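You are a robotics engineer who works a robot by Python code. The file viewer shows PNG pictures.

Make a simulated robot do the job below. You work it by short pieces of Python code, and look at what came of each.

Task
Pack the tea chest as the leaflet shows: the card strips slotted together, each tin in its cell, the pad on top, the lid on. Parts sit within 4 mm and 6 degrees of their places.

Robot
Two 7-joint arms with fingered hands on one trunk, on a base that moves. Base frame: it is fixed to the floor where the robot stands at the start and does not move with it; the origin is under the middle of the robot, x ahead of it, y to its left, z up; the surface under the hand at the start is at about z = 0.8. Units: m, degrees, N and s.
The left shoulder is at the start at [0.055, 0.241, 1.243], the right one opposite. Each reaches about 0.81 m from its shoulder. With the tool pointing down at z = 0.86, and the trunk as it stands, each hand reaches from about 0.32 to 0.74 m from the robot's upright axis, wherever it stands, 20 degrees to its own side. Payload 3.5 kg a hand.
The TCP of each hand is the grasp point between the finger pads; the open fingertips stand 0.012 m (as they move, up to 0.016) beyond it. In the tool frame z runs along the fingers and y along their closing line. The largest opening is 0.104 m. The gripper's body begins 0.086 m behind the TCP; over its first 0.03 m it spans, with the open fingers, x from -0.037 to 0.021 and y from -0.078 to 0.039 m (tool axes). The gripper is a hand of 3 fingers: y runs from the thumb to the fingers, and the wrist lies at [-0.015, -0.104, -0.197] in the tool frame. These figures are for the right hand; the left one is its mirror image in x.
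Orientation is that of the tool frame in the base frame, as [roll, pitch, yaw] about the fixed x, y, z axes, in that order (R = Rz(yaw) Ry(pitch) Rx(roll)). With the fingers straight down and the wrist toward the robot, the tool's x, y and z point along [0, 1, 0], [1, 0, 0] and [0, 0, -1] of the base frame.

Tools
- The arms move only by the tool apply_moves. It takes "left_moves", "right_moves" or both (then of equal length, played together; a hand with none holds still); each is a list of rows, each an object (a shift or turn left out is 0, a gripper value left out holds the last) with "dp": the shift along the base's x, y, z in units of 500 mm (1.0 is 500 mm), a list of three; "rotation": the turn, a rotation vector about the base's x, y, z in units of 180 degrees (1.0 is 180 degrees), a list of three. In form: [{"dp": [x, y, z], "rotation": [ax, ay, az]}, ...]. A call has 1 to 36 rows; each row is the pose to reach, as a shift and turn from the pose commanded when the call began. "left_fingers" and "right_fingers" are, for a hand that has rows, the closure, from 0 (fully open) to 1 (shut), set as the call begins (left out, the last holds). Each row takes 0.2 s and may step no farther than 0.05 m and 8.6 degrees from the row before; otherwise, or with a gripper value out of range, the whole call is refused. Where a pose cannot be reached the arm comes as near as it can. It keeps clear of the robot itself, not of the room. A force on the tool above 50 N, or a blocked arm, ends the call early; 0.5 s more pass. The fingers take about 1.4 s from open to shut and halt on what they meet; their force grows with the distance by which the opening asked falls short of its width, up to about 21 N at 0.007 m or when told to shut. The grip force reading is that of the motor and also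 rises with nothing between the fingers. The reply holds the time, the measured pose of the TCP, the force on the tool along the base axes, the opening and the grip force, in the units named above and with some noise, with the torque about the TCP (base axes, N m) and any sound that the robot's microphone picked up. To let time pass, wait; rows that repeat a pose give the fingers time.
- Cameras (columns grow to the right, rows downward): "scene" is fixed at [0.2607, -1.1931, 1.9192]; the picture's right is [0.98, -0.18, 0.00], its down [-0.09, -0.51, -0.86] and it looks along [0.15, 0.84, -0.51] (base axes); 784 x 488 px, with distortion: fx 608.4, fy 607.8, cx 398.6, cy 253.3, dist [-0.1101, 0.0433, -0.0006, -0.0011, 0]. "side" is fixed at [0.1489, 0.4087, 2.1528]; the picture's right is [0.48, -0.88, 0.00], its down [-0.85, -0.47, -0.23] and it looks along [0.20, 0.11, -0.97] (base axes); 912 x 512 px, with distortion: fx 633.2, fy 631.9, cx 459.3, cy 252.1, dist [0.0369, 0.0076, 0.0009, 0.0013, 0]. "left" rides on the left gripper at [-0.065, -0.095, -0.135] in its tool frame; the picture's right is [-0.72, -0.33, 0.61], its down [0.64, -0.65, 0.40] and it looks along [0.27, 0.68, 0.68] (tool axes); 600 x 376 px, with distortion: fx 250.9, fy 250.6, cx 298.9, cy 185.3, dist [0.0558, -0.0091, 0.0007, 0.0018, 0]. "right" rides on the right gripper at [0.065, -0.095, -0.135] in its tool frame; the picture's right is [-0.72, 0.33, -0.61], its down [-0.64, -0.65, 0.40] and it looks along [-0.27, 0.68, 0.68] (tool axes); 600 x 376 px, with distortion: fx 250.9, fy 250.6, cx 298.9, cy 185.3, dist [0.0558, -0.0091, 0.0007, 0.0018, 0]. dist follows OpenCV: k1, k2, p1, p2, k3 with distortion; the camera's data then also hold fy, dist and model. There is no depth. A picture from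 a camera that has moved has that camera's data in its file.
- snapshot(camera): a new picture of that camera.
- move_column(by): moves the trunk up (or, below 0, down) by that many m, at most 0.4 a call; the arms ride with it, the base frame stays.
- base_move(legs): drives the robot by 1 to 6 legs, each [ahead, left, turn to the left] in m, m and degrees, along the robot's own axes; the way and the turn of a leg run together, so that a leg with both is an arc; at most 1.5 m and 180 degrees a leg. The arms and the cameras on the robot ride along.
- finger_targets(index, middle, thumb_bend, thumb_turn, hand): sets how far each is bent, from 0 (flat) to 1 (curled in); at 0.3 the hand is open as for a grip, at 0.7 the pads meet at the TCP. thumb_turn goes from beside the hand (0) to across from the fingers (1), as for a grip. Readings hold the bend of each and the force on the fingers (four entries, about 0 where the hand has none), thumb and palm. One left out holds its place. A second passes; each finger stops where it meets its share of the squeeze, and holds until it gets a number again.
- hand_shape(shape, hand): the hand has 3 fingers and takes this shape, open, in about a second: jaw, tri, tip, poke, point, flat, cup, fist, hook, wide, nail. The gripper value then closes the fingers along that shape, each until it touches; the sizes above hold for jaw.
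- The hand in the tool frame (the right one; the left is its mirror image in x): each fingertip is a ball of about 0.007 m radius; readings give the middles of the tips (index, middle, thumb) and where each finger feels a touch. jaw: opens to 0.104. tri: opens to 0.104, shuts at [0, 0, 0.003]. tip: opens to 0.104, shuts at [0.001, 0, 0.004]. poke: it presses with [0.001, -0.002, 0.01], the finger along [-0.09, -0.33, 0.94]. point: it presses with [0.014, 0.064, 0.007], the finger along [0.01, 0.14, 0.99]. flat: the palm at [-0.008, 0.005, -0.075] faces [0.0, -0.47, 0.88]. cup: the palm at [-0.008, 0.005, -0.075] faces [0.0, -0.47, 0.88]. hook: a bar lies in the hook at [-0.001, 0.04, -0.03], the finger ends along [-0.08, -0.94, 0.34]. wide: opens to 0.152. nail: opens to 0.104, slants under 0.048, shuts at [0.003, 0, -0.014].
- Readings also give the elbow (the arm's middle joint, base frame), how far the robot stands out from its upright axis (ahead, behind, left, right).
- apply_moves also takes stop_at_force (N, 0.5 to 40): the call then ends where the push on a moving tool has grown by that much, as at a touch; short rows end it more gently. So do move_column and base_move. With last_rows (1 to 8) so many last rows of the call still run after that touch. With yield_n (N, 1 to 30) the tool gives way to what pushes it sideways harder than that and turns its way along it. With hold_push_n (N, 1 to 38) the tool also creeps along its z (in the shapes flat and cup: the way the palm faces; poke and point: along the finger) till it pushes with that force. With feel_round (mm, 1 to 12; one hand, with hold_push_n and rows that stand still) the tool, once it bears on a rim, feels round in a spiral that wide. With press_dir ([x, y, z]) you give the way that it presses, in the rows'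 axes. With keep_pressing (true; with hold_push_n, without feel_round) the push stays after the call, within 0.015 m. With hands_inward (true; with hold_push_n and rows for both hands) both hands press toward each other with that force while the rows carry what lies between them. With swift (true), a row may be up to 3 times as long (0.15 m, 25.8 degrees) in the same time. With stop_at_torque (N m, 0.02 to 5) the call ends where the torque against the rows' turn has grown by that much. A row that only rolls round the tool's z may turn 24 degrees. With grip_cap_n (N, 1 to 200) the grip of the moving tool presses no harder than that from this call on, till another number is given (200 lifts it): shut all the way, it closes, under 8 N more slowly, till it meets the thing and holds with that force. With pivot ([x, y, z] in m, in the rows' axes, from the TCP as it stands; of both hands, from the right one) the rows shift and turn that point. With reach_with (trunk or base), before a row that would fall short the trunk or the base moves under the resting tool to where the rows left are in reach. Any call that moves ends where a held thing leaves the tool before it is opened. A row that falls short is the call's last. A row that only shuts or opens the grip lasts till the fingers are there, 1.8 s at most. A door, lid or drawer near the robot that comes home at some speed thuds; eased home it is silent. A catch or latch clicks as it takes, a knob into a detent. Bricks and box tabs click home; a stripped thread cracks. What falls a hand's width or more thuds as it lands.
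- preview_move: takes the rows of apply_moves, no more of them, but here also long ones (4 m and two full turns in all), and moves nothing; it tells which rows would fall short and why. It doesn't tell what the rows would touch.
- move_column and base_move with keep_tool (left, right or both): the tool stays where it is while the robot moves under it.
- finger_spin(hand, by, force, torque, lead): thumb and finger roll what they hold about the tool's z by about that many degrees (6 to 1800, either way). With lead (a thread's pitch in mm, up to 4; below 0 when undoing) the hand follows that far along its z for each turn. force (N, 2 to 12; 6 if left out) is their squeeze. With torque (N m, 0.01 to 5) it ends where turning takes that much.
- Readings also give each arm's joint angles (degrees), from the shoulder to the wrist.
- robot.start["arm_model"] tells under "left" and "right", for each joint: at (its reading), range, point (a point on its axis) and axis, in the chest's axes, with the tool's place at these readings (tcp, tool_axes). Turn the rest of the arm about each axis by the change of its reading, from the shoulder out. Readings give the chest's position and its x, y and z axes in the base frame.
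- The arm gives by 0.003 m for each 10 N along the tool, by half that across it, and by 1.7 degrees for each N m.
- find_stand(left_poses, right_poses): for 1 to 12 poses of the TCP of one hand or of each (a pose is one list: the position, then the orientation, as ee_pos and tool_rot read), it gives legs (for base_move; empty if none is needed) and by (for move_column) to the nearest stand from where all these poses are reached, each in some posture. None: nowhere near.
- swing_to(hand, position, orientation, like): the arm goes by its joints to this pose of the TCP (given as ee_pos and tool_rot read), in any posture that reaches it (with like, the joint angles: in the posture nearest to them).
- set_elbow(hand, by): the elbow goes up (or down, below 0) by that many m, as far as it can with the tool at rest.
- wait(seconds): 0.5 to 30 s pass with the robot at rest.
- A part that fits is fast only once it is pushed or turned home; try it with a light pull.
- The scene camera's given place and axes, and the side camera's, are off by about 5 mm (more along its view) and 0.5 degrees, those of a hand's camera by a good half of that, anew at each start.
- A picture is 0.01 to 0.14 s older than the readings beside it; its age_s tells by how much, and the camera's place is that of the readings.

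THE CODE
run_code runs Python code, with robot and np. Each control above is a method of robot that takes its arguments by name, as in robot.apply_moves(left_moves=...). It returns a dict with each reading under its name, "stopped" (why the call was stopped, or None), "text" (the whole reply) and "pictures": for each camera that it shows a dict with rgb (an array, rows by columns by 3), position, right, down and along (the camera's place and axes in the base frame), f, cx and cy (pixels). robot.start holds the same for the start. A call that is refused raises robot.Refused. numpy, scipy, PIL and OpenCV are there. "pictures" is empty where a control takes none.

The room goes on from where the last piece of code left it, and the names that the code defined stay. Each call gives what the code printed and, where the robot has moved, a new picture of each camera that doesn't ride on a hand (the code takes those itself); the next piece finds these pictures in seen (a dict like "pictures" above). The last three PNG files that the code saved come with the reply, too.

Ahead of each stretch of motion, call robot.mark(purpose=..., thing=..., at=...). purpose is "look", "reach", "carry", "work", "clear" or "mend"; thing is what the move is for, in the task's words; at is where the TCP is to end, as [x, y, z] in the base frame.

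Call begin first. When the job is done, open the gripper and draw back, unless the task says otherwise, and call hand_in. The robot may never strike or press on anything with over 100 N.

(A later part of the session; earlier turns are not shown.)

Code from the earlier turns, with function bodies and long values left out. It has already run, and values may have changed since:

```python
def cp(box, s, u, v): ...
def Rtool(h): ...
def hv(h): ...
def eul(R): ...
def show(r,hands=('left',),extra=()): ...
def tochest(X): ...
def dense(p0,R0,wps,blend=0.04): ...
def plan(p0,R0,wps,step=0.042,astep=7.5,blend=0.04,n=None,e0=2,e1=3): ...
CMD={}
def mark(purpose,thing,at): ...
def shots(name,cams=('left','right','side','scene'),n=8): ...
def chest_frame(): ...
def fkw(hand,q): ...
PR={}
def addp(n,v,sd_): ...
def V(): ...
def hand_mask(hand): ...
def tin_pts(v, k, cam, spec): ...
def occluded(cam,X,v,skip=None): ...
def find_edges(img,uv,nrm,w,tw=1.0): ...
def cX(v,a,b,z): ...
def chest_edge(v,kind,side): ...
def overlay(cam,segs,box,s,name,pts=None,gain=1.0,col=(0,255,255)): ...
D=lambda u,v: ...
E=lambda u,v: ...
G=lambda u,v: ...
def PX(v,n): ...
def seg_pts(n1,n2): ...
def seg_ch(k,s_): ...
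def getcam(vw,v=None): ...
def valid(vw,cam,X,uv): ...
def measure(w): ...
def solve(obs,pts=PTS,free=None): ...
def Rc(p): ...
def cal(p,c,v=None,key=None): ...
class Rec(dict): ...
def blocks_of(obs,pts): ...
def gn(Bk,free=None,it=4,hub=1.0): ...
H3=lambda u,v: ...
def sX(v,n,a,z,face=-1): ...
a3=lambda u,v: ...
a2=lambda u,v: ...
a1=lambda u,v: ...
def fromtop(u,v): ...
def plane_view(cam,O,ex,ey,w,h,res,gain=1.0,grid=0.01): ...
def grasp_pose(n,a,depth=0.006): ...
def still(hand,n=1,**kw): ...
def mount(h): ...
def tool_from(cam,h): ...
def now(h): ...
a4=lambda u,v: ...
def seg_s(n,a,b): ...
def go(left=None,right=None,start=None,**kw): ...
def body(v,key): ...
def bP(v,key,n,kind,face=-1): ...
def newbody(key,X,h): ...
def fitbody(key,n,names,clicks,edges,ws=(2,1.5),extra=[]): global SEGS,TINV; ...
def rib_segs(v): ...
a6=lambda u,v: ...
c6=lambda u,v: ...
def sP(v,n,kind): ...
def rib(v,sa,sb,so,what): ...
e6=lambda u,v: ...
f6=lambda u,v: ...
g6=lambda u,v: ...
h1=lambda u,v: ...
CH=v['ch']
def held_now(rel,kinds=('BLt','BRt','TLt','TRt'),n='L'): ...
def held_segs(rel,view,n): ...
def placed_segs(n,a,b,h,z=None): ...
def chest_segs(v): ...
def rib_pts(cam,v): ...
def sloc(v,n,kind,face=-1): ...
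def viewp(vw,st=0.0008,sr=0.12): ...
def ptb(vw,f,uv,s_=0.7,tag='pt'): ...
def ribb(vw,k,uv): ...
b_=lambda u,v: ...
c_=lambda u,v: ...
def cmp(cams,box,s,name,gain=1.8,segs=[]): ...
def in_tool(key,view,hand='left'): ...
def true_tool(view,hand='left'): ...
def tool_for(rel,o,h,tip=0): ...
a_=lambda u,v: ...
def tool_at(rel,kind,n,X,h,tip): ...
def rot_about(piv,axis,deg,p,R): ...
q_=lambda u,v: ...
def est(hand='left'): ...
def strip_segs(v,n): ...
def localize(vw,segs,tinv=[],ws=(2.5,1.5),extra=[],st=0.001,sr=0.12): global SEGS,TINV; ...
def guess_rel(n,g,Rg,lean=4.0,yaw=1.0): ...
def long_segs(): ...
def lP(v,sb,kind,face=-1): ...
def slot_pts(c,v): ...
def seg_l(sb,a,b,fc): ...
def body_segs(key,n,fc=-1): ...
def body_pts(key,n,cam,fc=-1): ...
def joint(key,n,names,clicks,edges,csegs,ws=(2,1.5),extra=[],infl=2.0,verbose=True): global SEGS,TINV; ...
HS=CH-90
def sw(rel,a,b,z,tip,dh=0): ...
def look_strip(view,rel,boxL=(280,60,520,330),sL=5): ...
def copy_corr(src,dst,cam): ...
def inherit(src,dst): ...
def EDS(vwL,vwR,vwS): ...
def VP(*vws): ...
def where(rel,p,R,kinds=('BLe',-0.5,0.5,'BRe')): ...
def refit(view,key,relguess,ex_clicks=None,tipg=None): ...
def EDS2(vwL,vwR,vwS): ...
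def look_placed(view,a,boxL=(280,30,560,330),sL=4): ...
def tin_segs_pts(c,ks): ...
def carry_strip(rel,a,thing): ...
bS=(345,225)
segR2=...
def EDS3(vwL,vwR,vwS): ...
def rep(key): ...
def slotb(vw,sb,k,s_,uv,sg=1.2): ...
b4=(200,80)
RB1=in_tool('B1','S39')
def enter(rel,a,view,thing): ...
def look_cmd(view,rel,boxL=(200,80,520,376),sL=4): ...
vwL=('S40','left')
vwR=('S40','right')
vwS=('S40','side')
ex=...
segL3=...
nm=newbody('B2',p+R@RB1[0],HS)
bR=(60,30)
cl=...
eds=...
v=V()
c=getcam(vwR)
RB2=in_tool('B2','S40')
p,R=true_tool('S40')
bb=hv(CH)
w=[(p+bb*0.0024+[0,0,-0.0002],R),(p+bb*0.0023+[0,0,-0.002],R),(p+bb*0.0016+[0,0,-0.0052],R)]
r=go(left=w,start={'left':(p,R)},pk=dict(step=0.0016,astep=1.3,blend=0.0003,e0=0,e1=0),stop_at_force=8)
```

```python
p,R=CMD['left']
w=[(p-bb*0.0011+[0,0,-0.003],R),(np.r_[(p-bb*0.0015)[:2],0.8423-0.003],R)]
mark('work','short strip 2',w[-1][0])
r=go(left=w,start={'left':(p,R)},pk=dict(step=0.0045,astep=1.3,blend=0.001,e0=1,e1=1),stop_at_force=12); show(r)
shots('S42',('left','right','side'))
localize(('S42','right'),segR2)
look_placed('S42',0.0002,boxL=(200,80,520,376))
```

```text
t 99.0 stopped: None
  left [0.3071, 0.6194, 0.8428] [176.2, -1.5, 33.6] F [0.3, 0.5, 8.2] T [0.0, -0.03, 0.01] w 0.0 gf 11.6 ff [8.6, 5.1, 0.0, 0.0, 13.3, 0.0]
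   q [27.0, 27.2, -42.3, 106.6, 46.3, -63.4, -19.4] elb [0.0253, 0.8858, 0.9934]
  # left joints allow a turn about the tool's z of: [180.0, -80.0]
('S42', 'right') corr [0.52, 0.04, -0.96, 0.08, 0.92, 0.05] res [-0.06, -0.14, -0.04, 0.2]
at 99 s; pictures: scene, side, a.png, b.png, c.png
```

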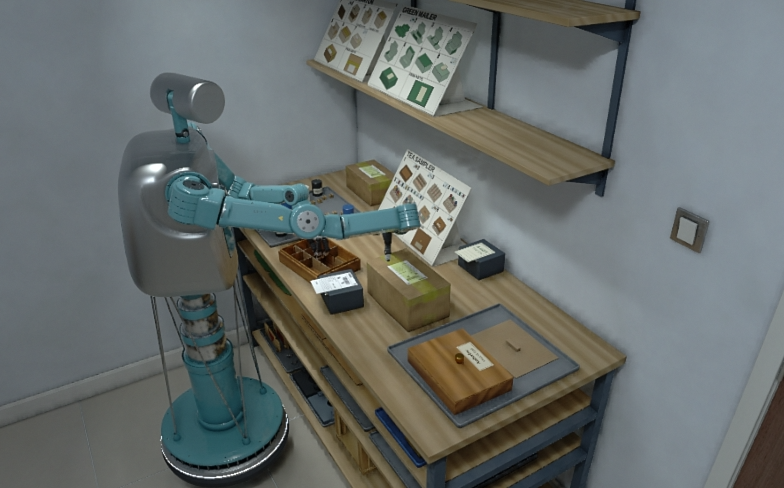

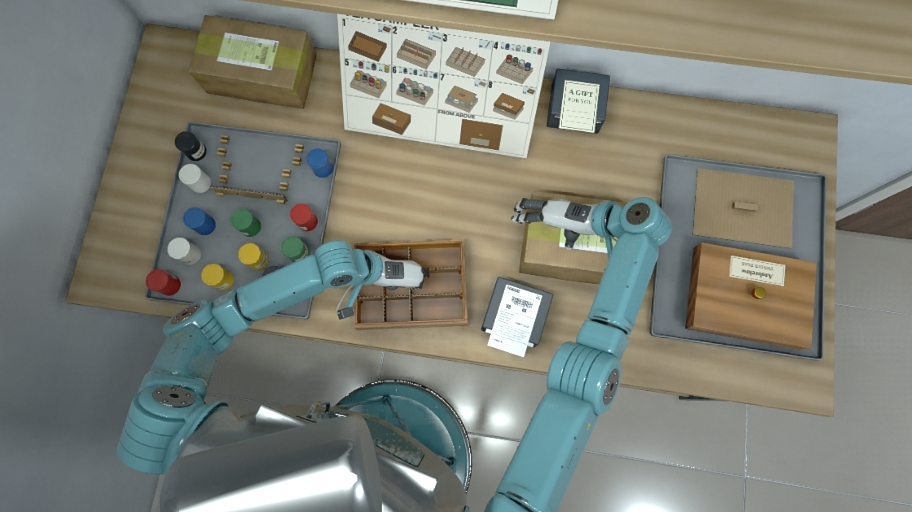

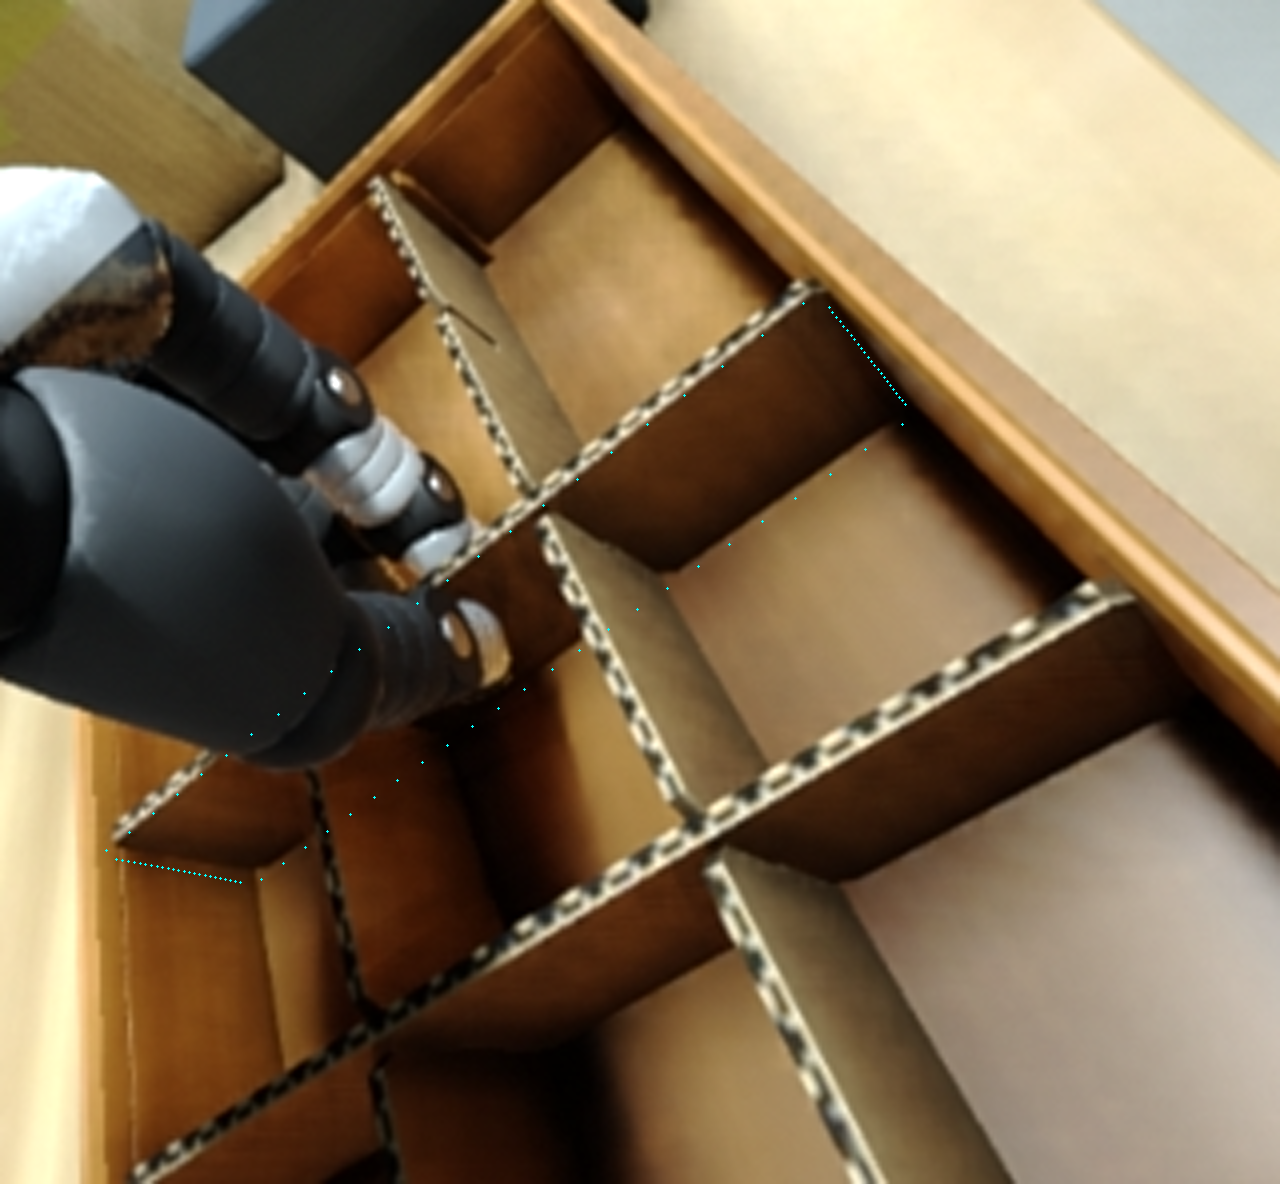

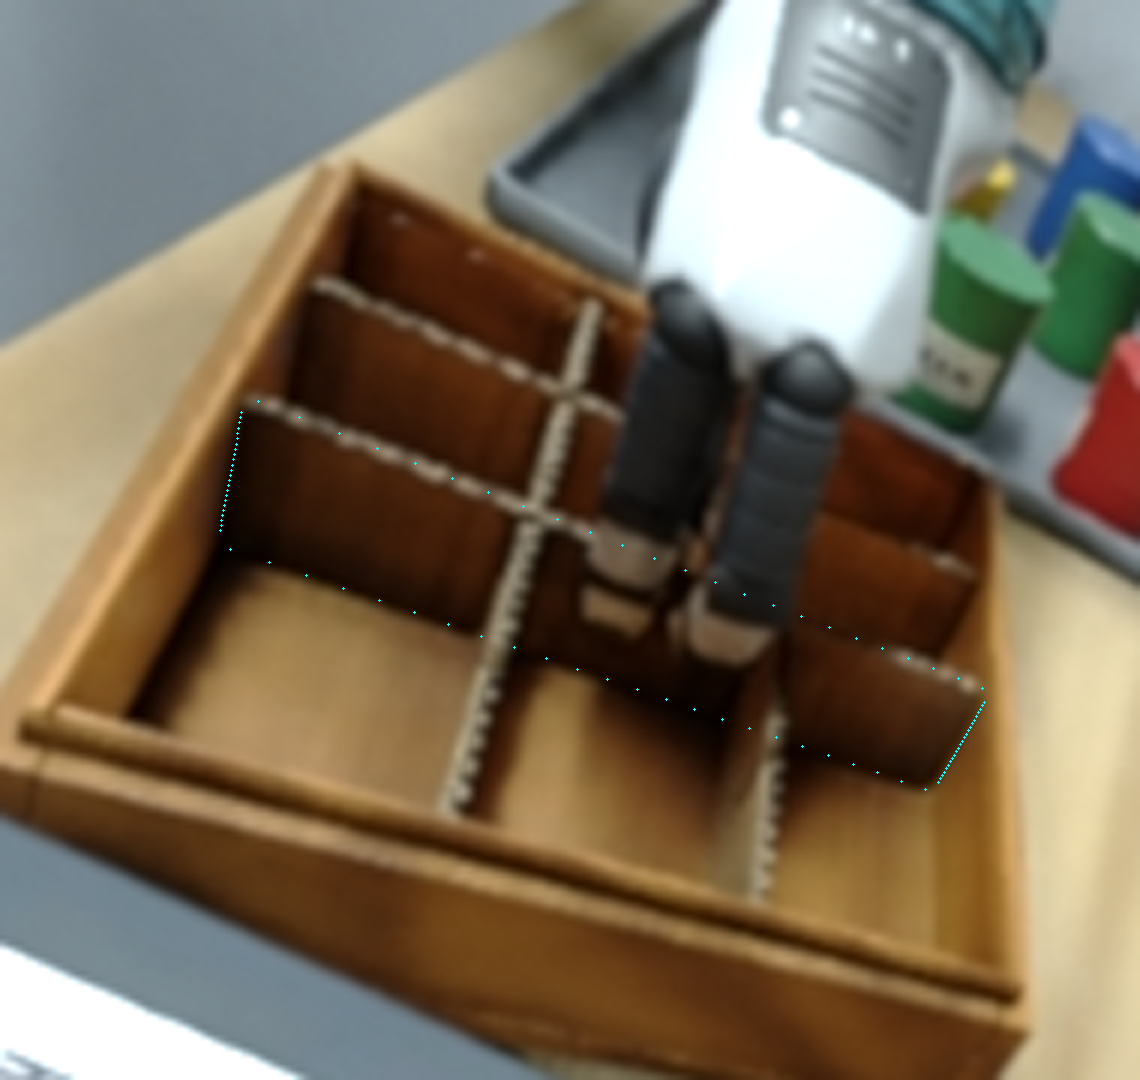

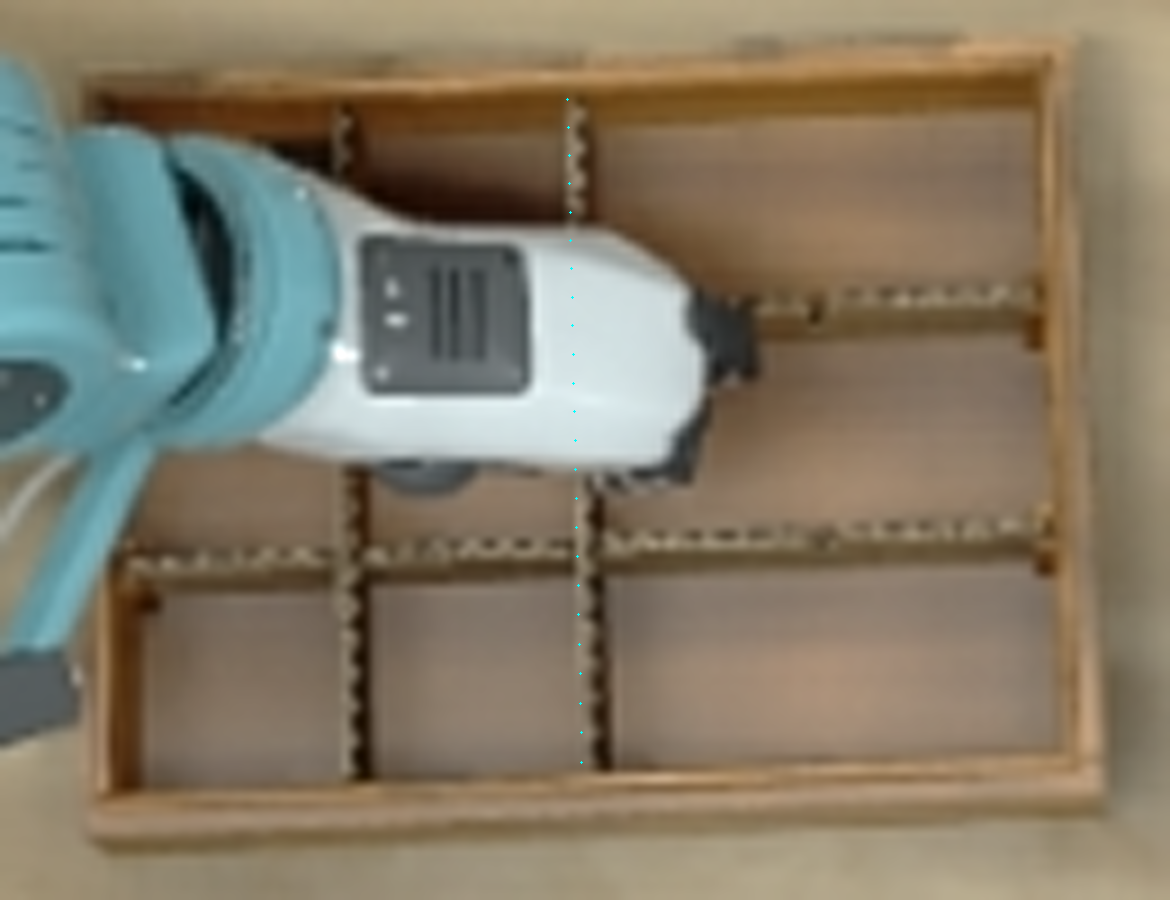

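```python
p,R=now('left')
mark('clear','short strip 2',p+[0,0,0.05])
r=still('left',1,left_fingers=0.895); show(r)
g,Rg=grasp_pose('S3',0.0,0.008); print(g,eul(Rg))
p,R=now('left')
pre=g+[0,0,0.027]
w=[(p+[0,0,0.055],None),(np.r_[(p[:2]*0.5+g[:2]*0.5),0.925],Rtool(-12)),(g+[0,0,0.075],Rg),(pre,Rg)]
mark('reach','short strip 3',g)
r=go(left=w,pk=dict(blend=0.03)); show(r)
shots('S43',('left','side'))
vw=('S43','left')
sg=[(seg_s('S3','BLt','BRt'),0.17,0.3),(seg_s('S3','BLt','BRt'),0.4,0.6),(seg_s('S3','BLt','BRt'),0.7,0.85),(seg_s('S3','TRe','BRe'),0.1,0.7),(seg_s('S3','TLe','BLe'),0.1,0.6)]
localize(vw,sg,['b2','r2','g2','w2'])
v=V(); c=getcam(vw)
overlay(c,strip_segs(v,'S3'),(0,0,600,376),2,'a.png',gain=1.3,pts=tin_segs_pts(c,['b2','r2','g2','w2']))
overlay(c,strip_segs(v,'S3'),(240,150,490,360),5,'b.png',gain=1.3)
print(true_tool('S43')[0],pre)
```

```text
t 101.0 stopped: None
  left [0.307, 0.6194, 0.8433] [176.2, -1.5, 33.6] F [-0.3, -0.1, 0.4] T [0.01, 0.0, 0.0] w 0.0097 gf 0.0 ff [0.0, 0.0, 0.0, 0.0, 0.1, 0.1]
   q [27.0, 27.2, -42.3, 106.8, 46.3, -63.5, -19.3] elb [0.0253, 0.8858, 0.9934]
  # left joints allow a turn about the tool's z of: [180.0, -80.0]
[0.3116 1.0315 0.8372] [180.0, 0.0, 111.58073033411706]
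t 104.6 stopped: None
  left [0.3123, 1.032, 0.8595] [-179.7, -0.1, 111.7] F [-0.5, 0.4, 0.6] T [-0.01, -0.01, -0.01] w 0.0099 gf 0.1 ff [0.0, 0.0, 0.0, 0.0, 0.0, 0.1]
   q [9.0, 48.8, -1.5, 96.2, 35.6, -62.0, 22.9] elb [-0.07, 0.9784, 1.0474]
  # left joints allow a turn about the tool's z of: [100.0, -140.0]
('S43', 'left') corr [0.03, 0.15, 0.31, -0.02, -0.6, -0.03] res [-0.41, -0.35, -0.2, -0.08, -0.12, -0.88, -0.32]
[0.3119 1.0327 0.86  ] [0.3116 1.0315 0.8642]
at 105 s; pictures: scene, side, a.png, b.png
```

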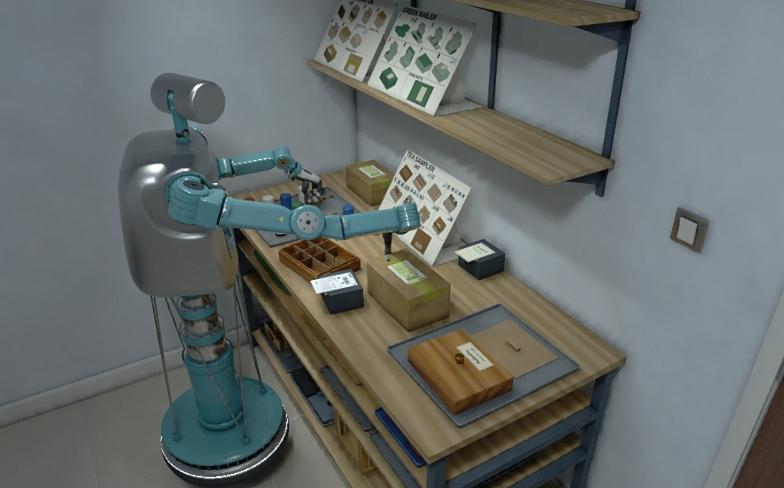

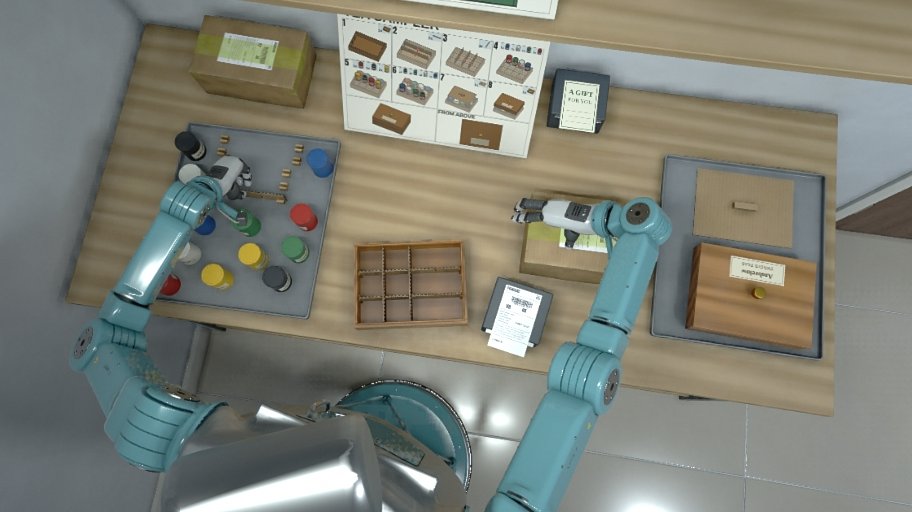

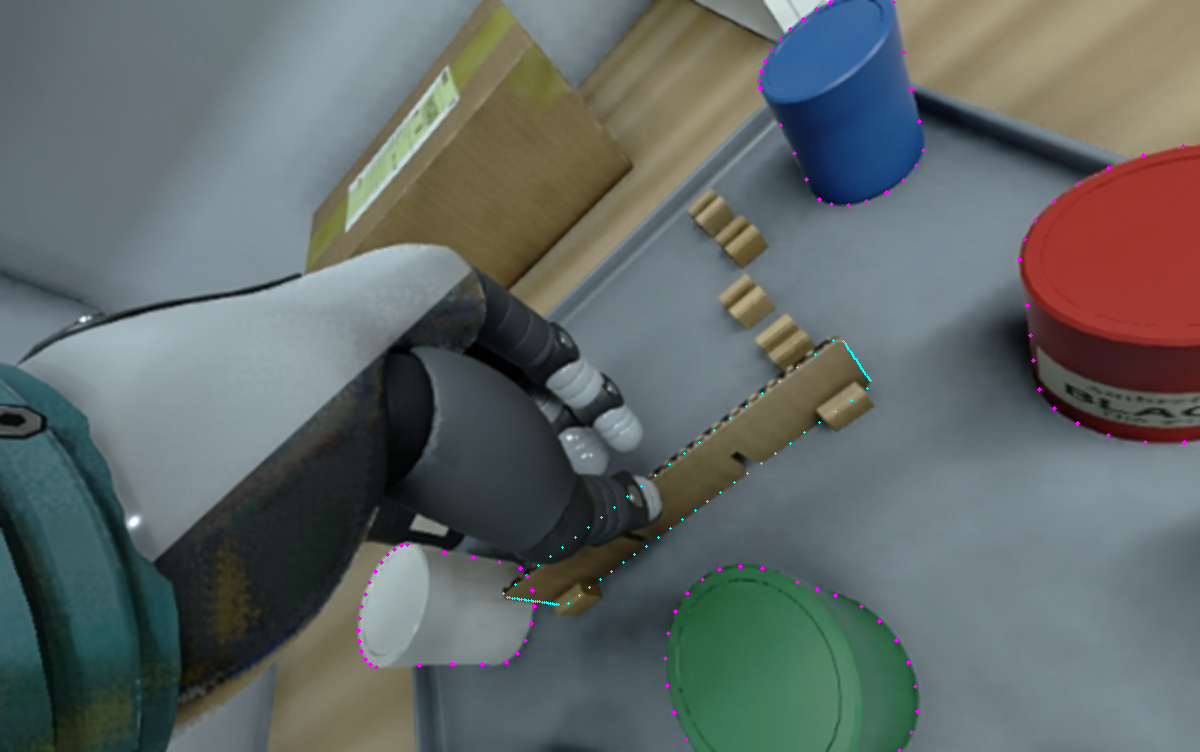

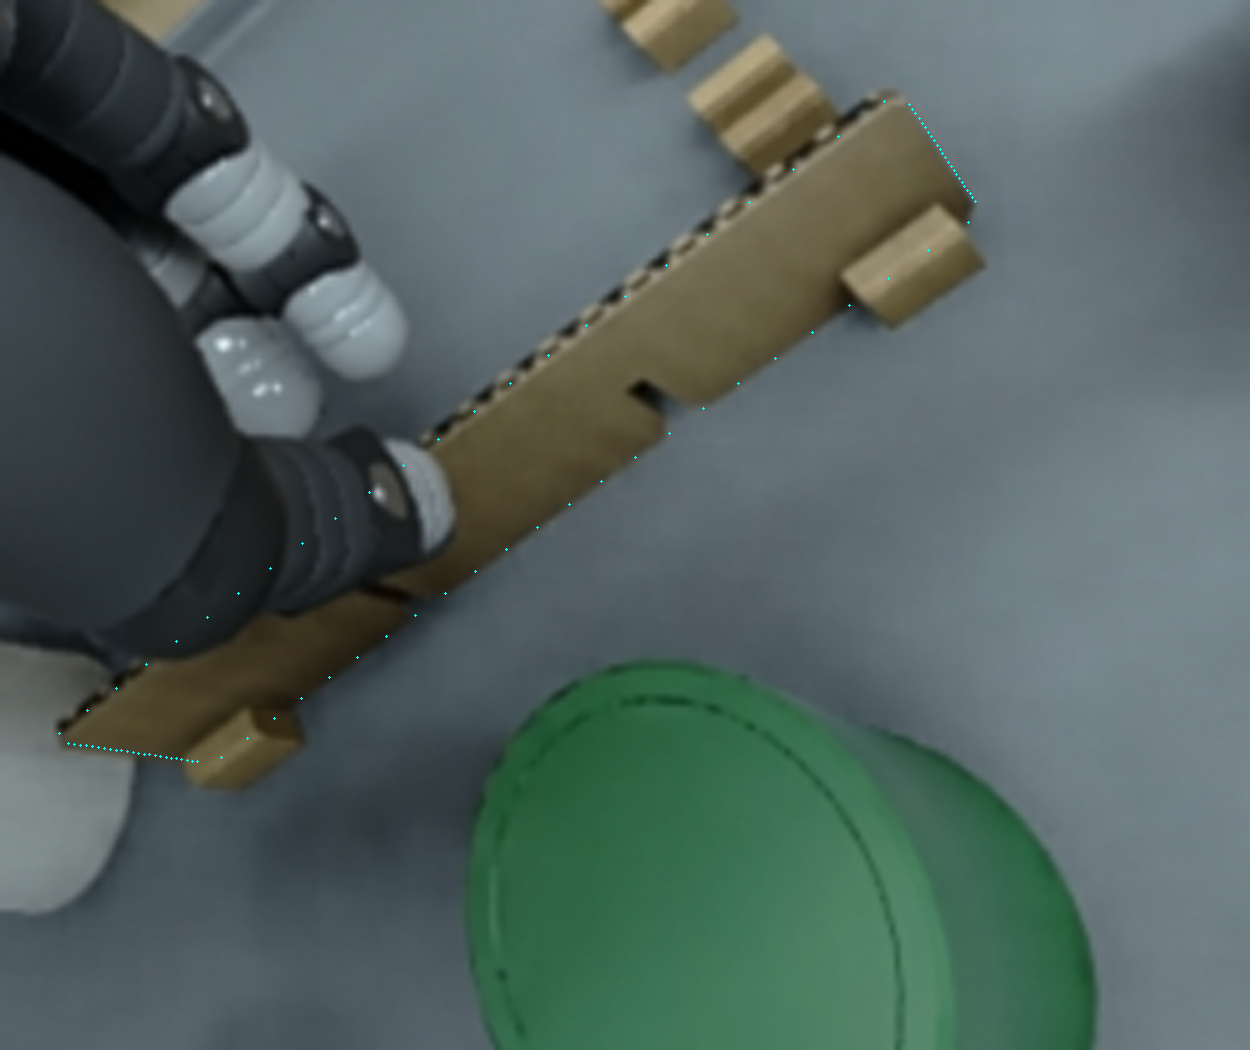

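```python
mark('reach','short strip 3',g)
r=go(left=[(g+hv(21.6)*0.0003,Rg)],start={'left':true_tool('S43')},pk=dict(step=0.015,e0=1,e1=2)); show(r)
r=still('left',1,left_fingers=1.0,grip_cap_n=12); show(r)
assert r['left_finger_force']>8 and r['left_finger forces'][4]>4
r=carry_strip(RB1,0.0553,'short strip 3'); show(r)
shots('S44',('left','right','side'))
v=V(); localize(('S44','right'),[(seg_ch('fl','F'),0.8,0.88),(seg_ch('fl','B'),0.55,0.75),(seg_ch('ot','R'),0.05,0.55),(seg_ch('ot','B'),0.05,0.4),(seg_ch('ot','F'),0.05,0.3)])
c=getcam(('S44','left'))
overlay(c,held_segs(RB1,'S44','S')+chest_segs(v),(200,80,520,376),4,'a.png',gain=1.4,pts=slot_pts(c,v)+rib_pts(c,v))
overlay(getcam(('S44','right')),held_segs(RB1,'S44','S')+chest_segs(v),(50,15,250,195),7,'b.png',gain=1.4)
overlay(getcam(('S44','side')),held_segs(RB1,'S44','S')[:2],(345,225,475,335),9,'c.png',gain=1.1)
```

```text
t 105.5 stopped: None
  left [0.3102, 1.0296, 0.8371] [-179.7, -0.1, 111.7] F [0.1, 0.7, -0.6] T [0.01, 0.02, 0.0] w 0.0099 gf 0.0 ff [0.0, 0.0, 0.0, 0.0, 0.0, 0.1]
   q [8.4, 47.1, -2.6, 93.6, 34.0, -58.8, 22.3] elb [-0.0692, 0.9717, 1.0376]
  # left joints allow a turn about the tool's z of: [90.0, -140.0]
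t 106.4 stopped: None
  left [0.3105, 1.0298, 0.8375] [-179.8, -0.1, 111.7] F [0.4, 0.4, -0.6] T [-0.02, -0.02, 0.03] w 0.0 gf 12.5 ff [6.3, 1.8, 0.1, 0.1, 7.6, 0.0]
   q [8.4, 47.1, -2.6, 93.6, 34.0, -58.8, 22.3] elb [-0.0692, 0.9717, 1.0376]
  # left joints allow a turn about the tool's z of: [90.0, -140.0]
t 110.3 stopped: None
  left [0.337, 0.5701, 0.8981] [176.6, 3.8, 33.2] F [-0.1, 0.0, 0.0] T [0.0, -0.01, -0.02] w 0.0 gf 12.1 ff [7.6, 4.7, 0.0, 0.0, 12.4, 0.1]
   q [38.4, 18.7, -43.5, 101.1, 50.7, -72.6, -13.3] elb [0.0867, 0.8448, 1.0086]
  # left joints allow a turn about the tool's z of: [160.0, -100.0]
('S44', 'right') corr [0.44, 0.04, -0.69, 0.1, 1.64, 0.08] res [-0.18, 0.35, -0.06, -0.25, 0.12]
at 110 s; pictures: scene, side, a.png, b.png, c.png
```

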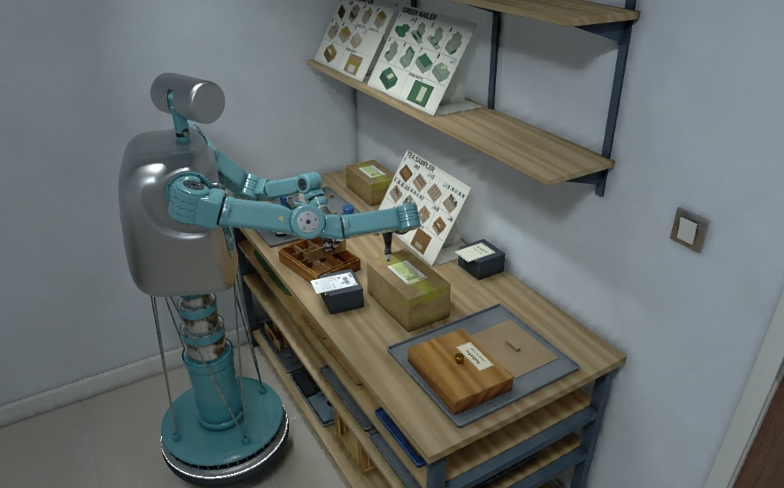

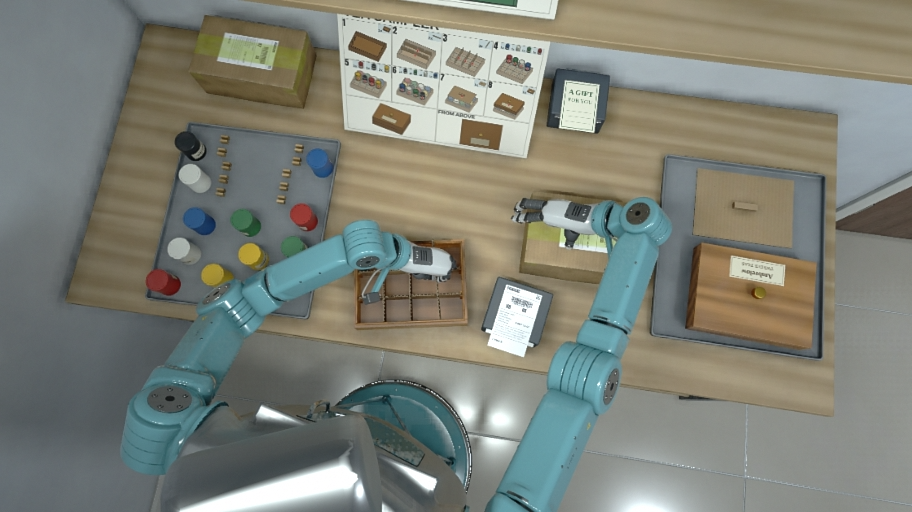

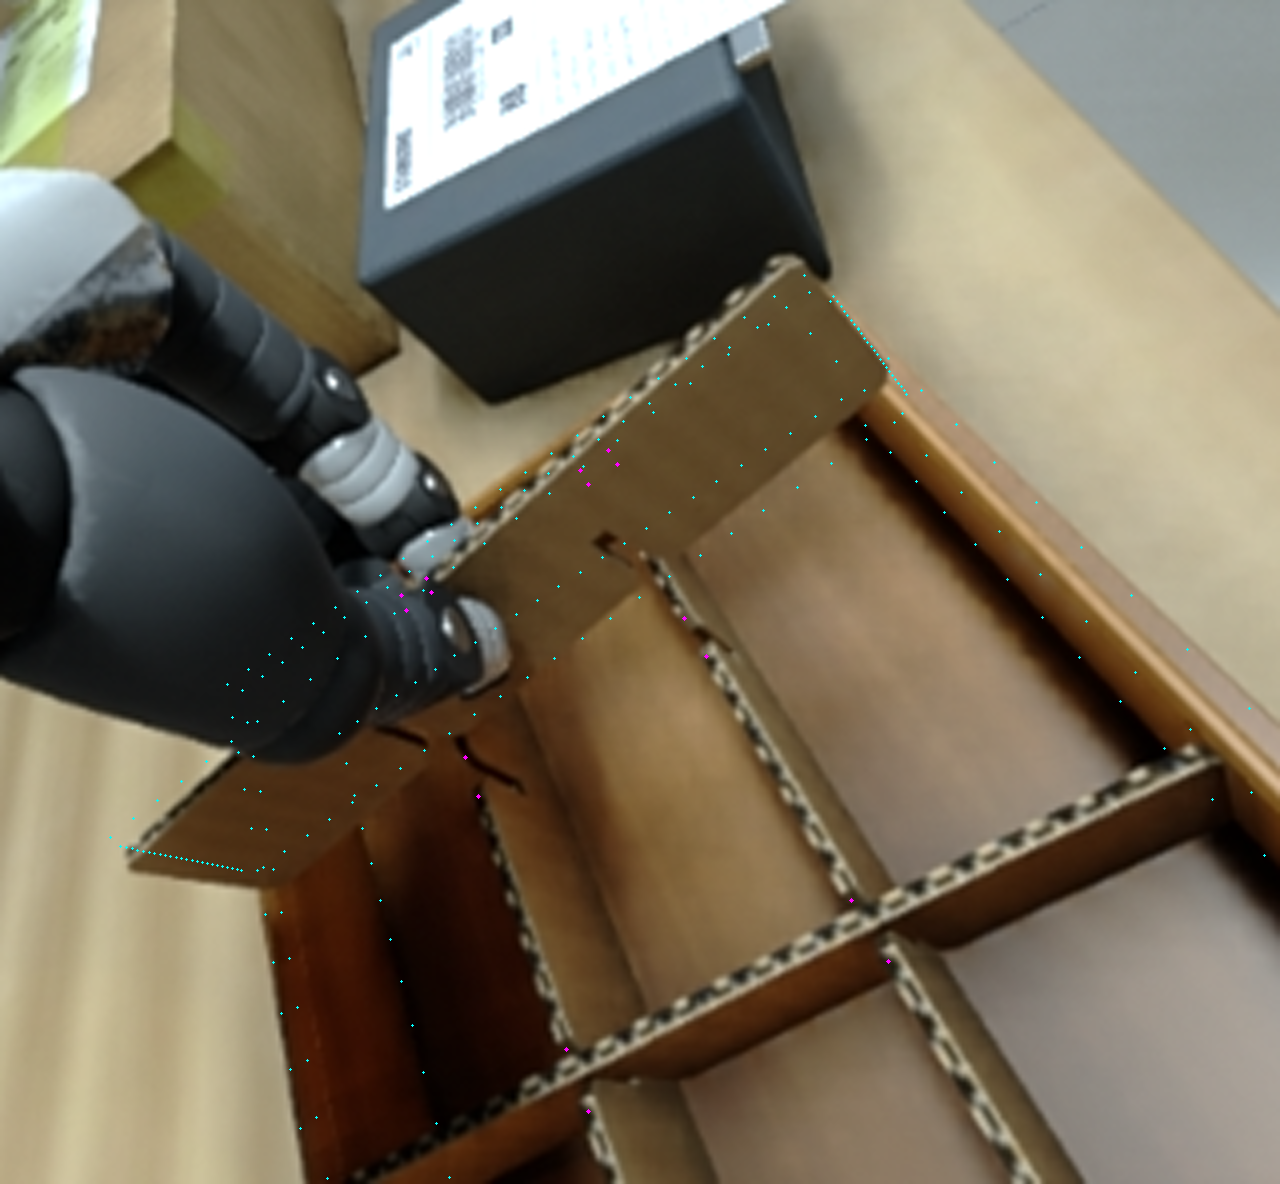

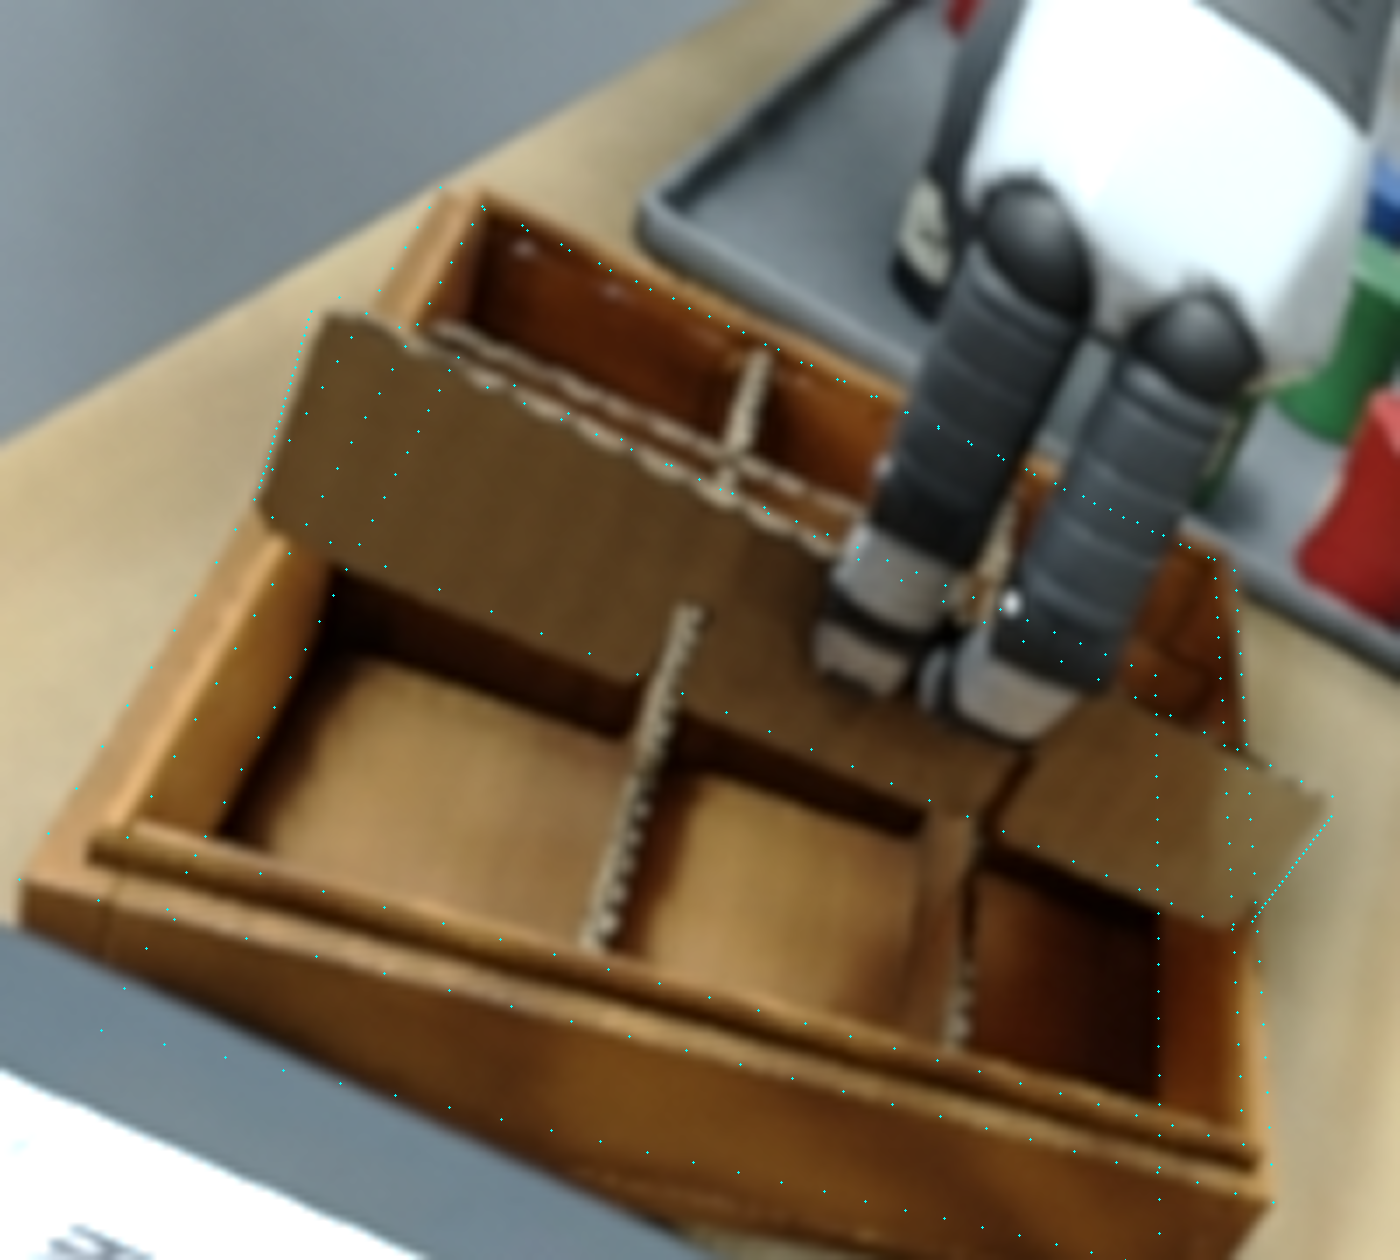

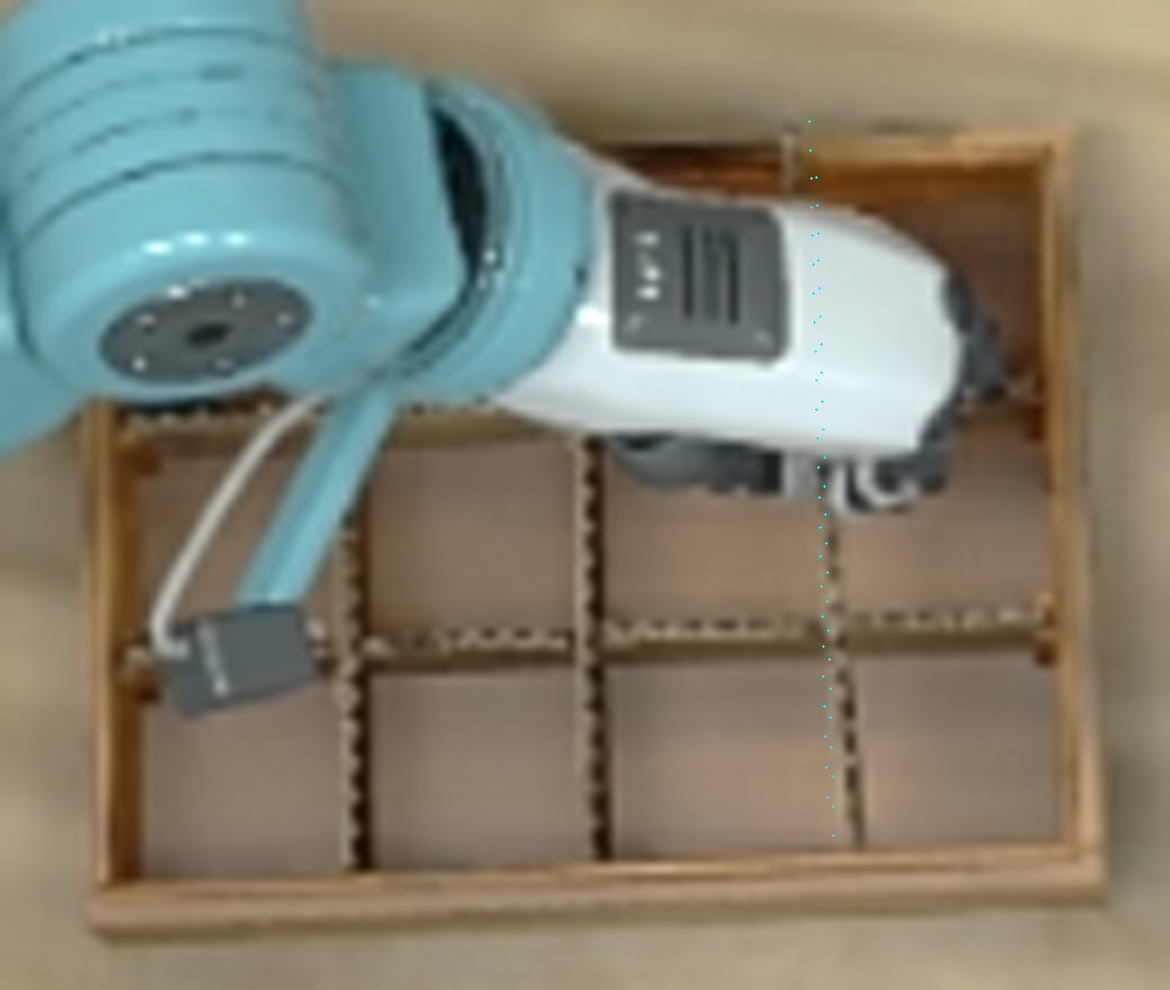

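```python
vwL=('S44','left'); vwR=('S44','right'); vwS=('S44','side')
ex=[slotb(vwL,-1,1,-1,cp(b4,4,710,650)),slotb(vwL,1,1,-1,cp(b4,4,483,790)),slotb(vwL,-1,0,-1,cp(b4,4,893,950),1.5),slotb(vwL,1,0,-1,cp(b4,4,590,1103),1.5)]
segL4=[(seg_ch('ot','F'),0.45,0.72),(seg_ch('fl','B'),0.55,0.72),(seg_l(1,'BLt','BRt',-1),0.55,0.72),(seg_ch('ot','F'),0.02,0.3)]
segR4=[(seg_ch('fl','F'),0.8,0.88),(seg_ch('fl','B'),0.72,0.85),(seg_ch('ot','R'),0.05,0.55),(seg_ch('ot','B'),0.03,0.2),(seg_ch('ot','F'),0.03,0.3),(seg_ch('ot','F'),0.7,0.97)]
localize(vwL,segL4,extra=ex); localize(vwR,segR4)
p,R=true_tool('S44'); nm=newbody('C1',p+R@RB1[0],HS); PR['C1Ry'][0]=-4.5; PR['C1H'][0]=HS+4
bR=(50,15)
cl=[(vwL,'TRe',cp(b4,4,803,262),1.2),(vwL,'BRe',cp(b4,4,886,372),0.8),(vwL,'BRt',cp(b4,4,880,392),1.0),(vwL,0.5,cp(b4,4,601,540),0.9),(vwL,'TLe',cp(b4,4,130,868),1.2),(vwL,'BLe',cp(b4,4,255,887),1.5),
    (vwR,0.5,cp(bR,7,694,603),0.8,1),(vwR,-0.5,cp(bR,7,1027,762),0.8,1),(vwR,'BLt',cp(bR,7,1222,928),0.8,1),(vwR,'BRe',cp(bR,7,255,503),0.8,1),(vwR,'TLe',cp(bR,7,1325,812),1.0,1),
    (vwS,'TRt0',cp(bS,9,853,800),1.2),(vwS,'TLt0',cp(bS,9,792,135),1.0)]
eds=[(vwL,'BLt','BRt',0.02,0.2,-1),(vwL,'BLt','BRt',0.5,0.6,-1),(vwL,'BLt','BRt',0.72,0.97,-1),(vwL,'TRe','BRe',0.1,0.8,-1),(vwL,'TLe','BLe',0.1,0.9,-1),
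    (vwR,'BLt','BRt',0.03,0.28,1),(vwR,'BLt','BRt',0.45,0.6,1),(vwR,'BLt','BRt',0.72,0.97,1),(vwR,'TRe','BRe',0.05,0.8,1),(vwR,'TLe','BLe',0.05,0.8,1)]
joint('C1','S',nm+VP(vwL,vwR),cl,eds,[(vwL,)+s for s in segL4]+[(vwR,)+s for s in segR4],extra=ex)
v=V(); rep('C1')
c=getcam(vwL); overlay(c,body_segs('C1','S')+chest_segs(v),(200,80,560,376),4,'a.png',gain=1.6,pts=body_pts('C1','S',c)+slot_pts(c,v))
c=getcam(vwR); overlay(c,body_segs('C1','S',1)+chest_segs(v),(50,15,250,195),7,'b.png',gain=1.4,pts=body_pts('C1','S',c,1))
c=getcam(vwS); overlay(c,body_segs('C1','S',0),(345,225,475,335),9,'c.png',gain=1.1,pts=slot_pts(c,v))
RC1=in_tool('C1','S44'); print(RC1); print(tochest(true_tool('S44')[0]),eul(true_tool('S44')[1]),tochest(CMD['left'][0]))
```

```text
('S44', 'left') corr [-0.59, -0.04, 1.15, -0.03, 0.18, 0.03] res [-0.03]
('S44', 'right') corr [0.66, 0.1, -0.31, 0.15, 1.29, 0.09] res [-1.13, 0.4, -0.04, -0.09, 0.22, 0.12]
  click (('S44', 'left'), 'TRe') [1.2 2.1]
  click (('S44', 'left'), 'BRe') [ 0.6 -1.4]
  click (('S44', 'left'), 'BRt') [ 1.4 -1.1]
  click (('S44', 'left'), 0.5) [-1.5 -0.5]
  click (('S44', 'side'), 'TLt0') [ 0.1 -1.6]
  edges [('l', -0.16), ('l', 0.15), ('l', 0.16), ('l', 0.07), ('r', 0.35), ('r', 0.11), ('r', -0.06), ('r', 0.42), ('r', -0.69), ('l', -0.16), ('r', -0.48), ('r', 0.69), ('r', -0.32), ('r', 0.13), ('r', 0.3), ('r', 0.15)]
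   C1X 0.3360±0.0003; C1Y 0.5699±0.0003; C1Z 0.8682±0.0004; C1H -55.4038±0.2086; C1Rx -0.3286±0.8620; C1Ry -6.3024±0.2514; S44left_tx -0.0004±0.0005; S44left_ty 0.0013±0.0005; S44left_tz 0.0000±0.0005; S44left_rx -0.0390±0.1094; S44left_ry -0.0324±0.1094; S44left_rz 0.0190±0.1098; S44right_tx 0.0015±0.0007; S44right_ty -0.0002±0.0006; S44right_tz 0.0002±0.0006; S44right_rx 0.0531±0.0897; S44right_ry 0.1585±0.0842; S44right_rz 0.0436±0.0998
[[ 0.0537  0.0788  0.8635]
 [ 0.0628 -0.081   0.8812]
 [ 0.0538  0.0804  0.8991]
 [ 0.0626 -0.0748  0.9163]
 [ 0.0567  0.028   0.885 ]
 [ 0.0598 -0.0267  0.891 ]]
(array([-0.0013, -0.0013,  0.031 ]), array([[-0.9987,  0.0242,  0.0459],
       [ 0.0269,  0.9978,  0.0604],
       [-0.0444,  0.0616, -0.9971]]))
[0.0576 0.0018 0.8992] [176.70715863492305, 3.6762379729415047, 33.21205460950247] [0.0548 0.0002 0.8993]
at 110 s; pictures: a.png, b.png, c.png
```

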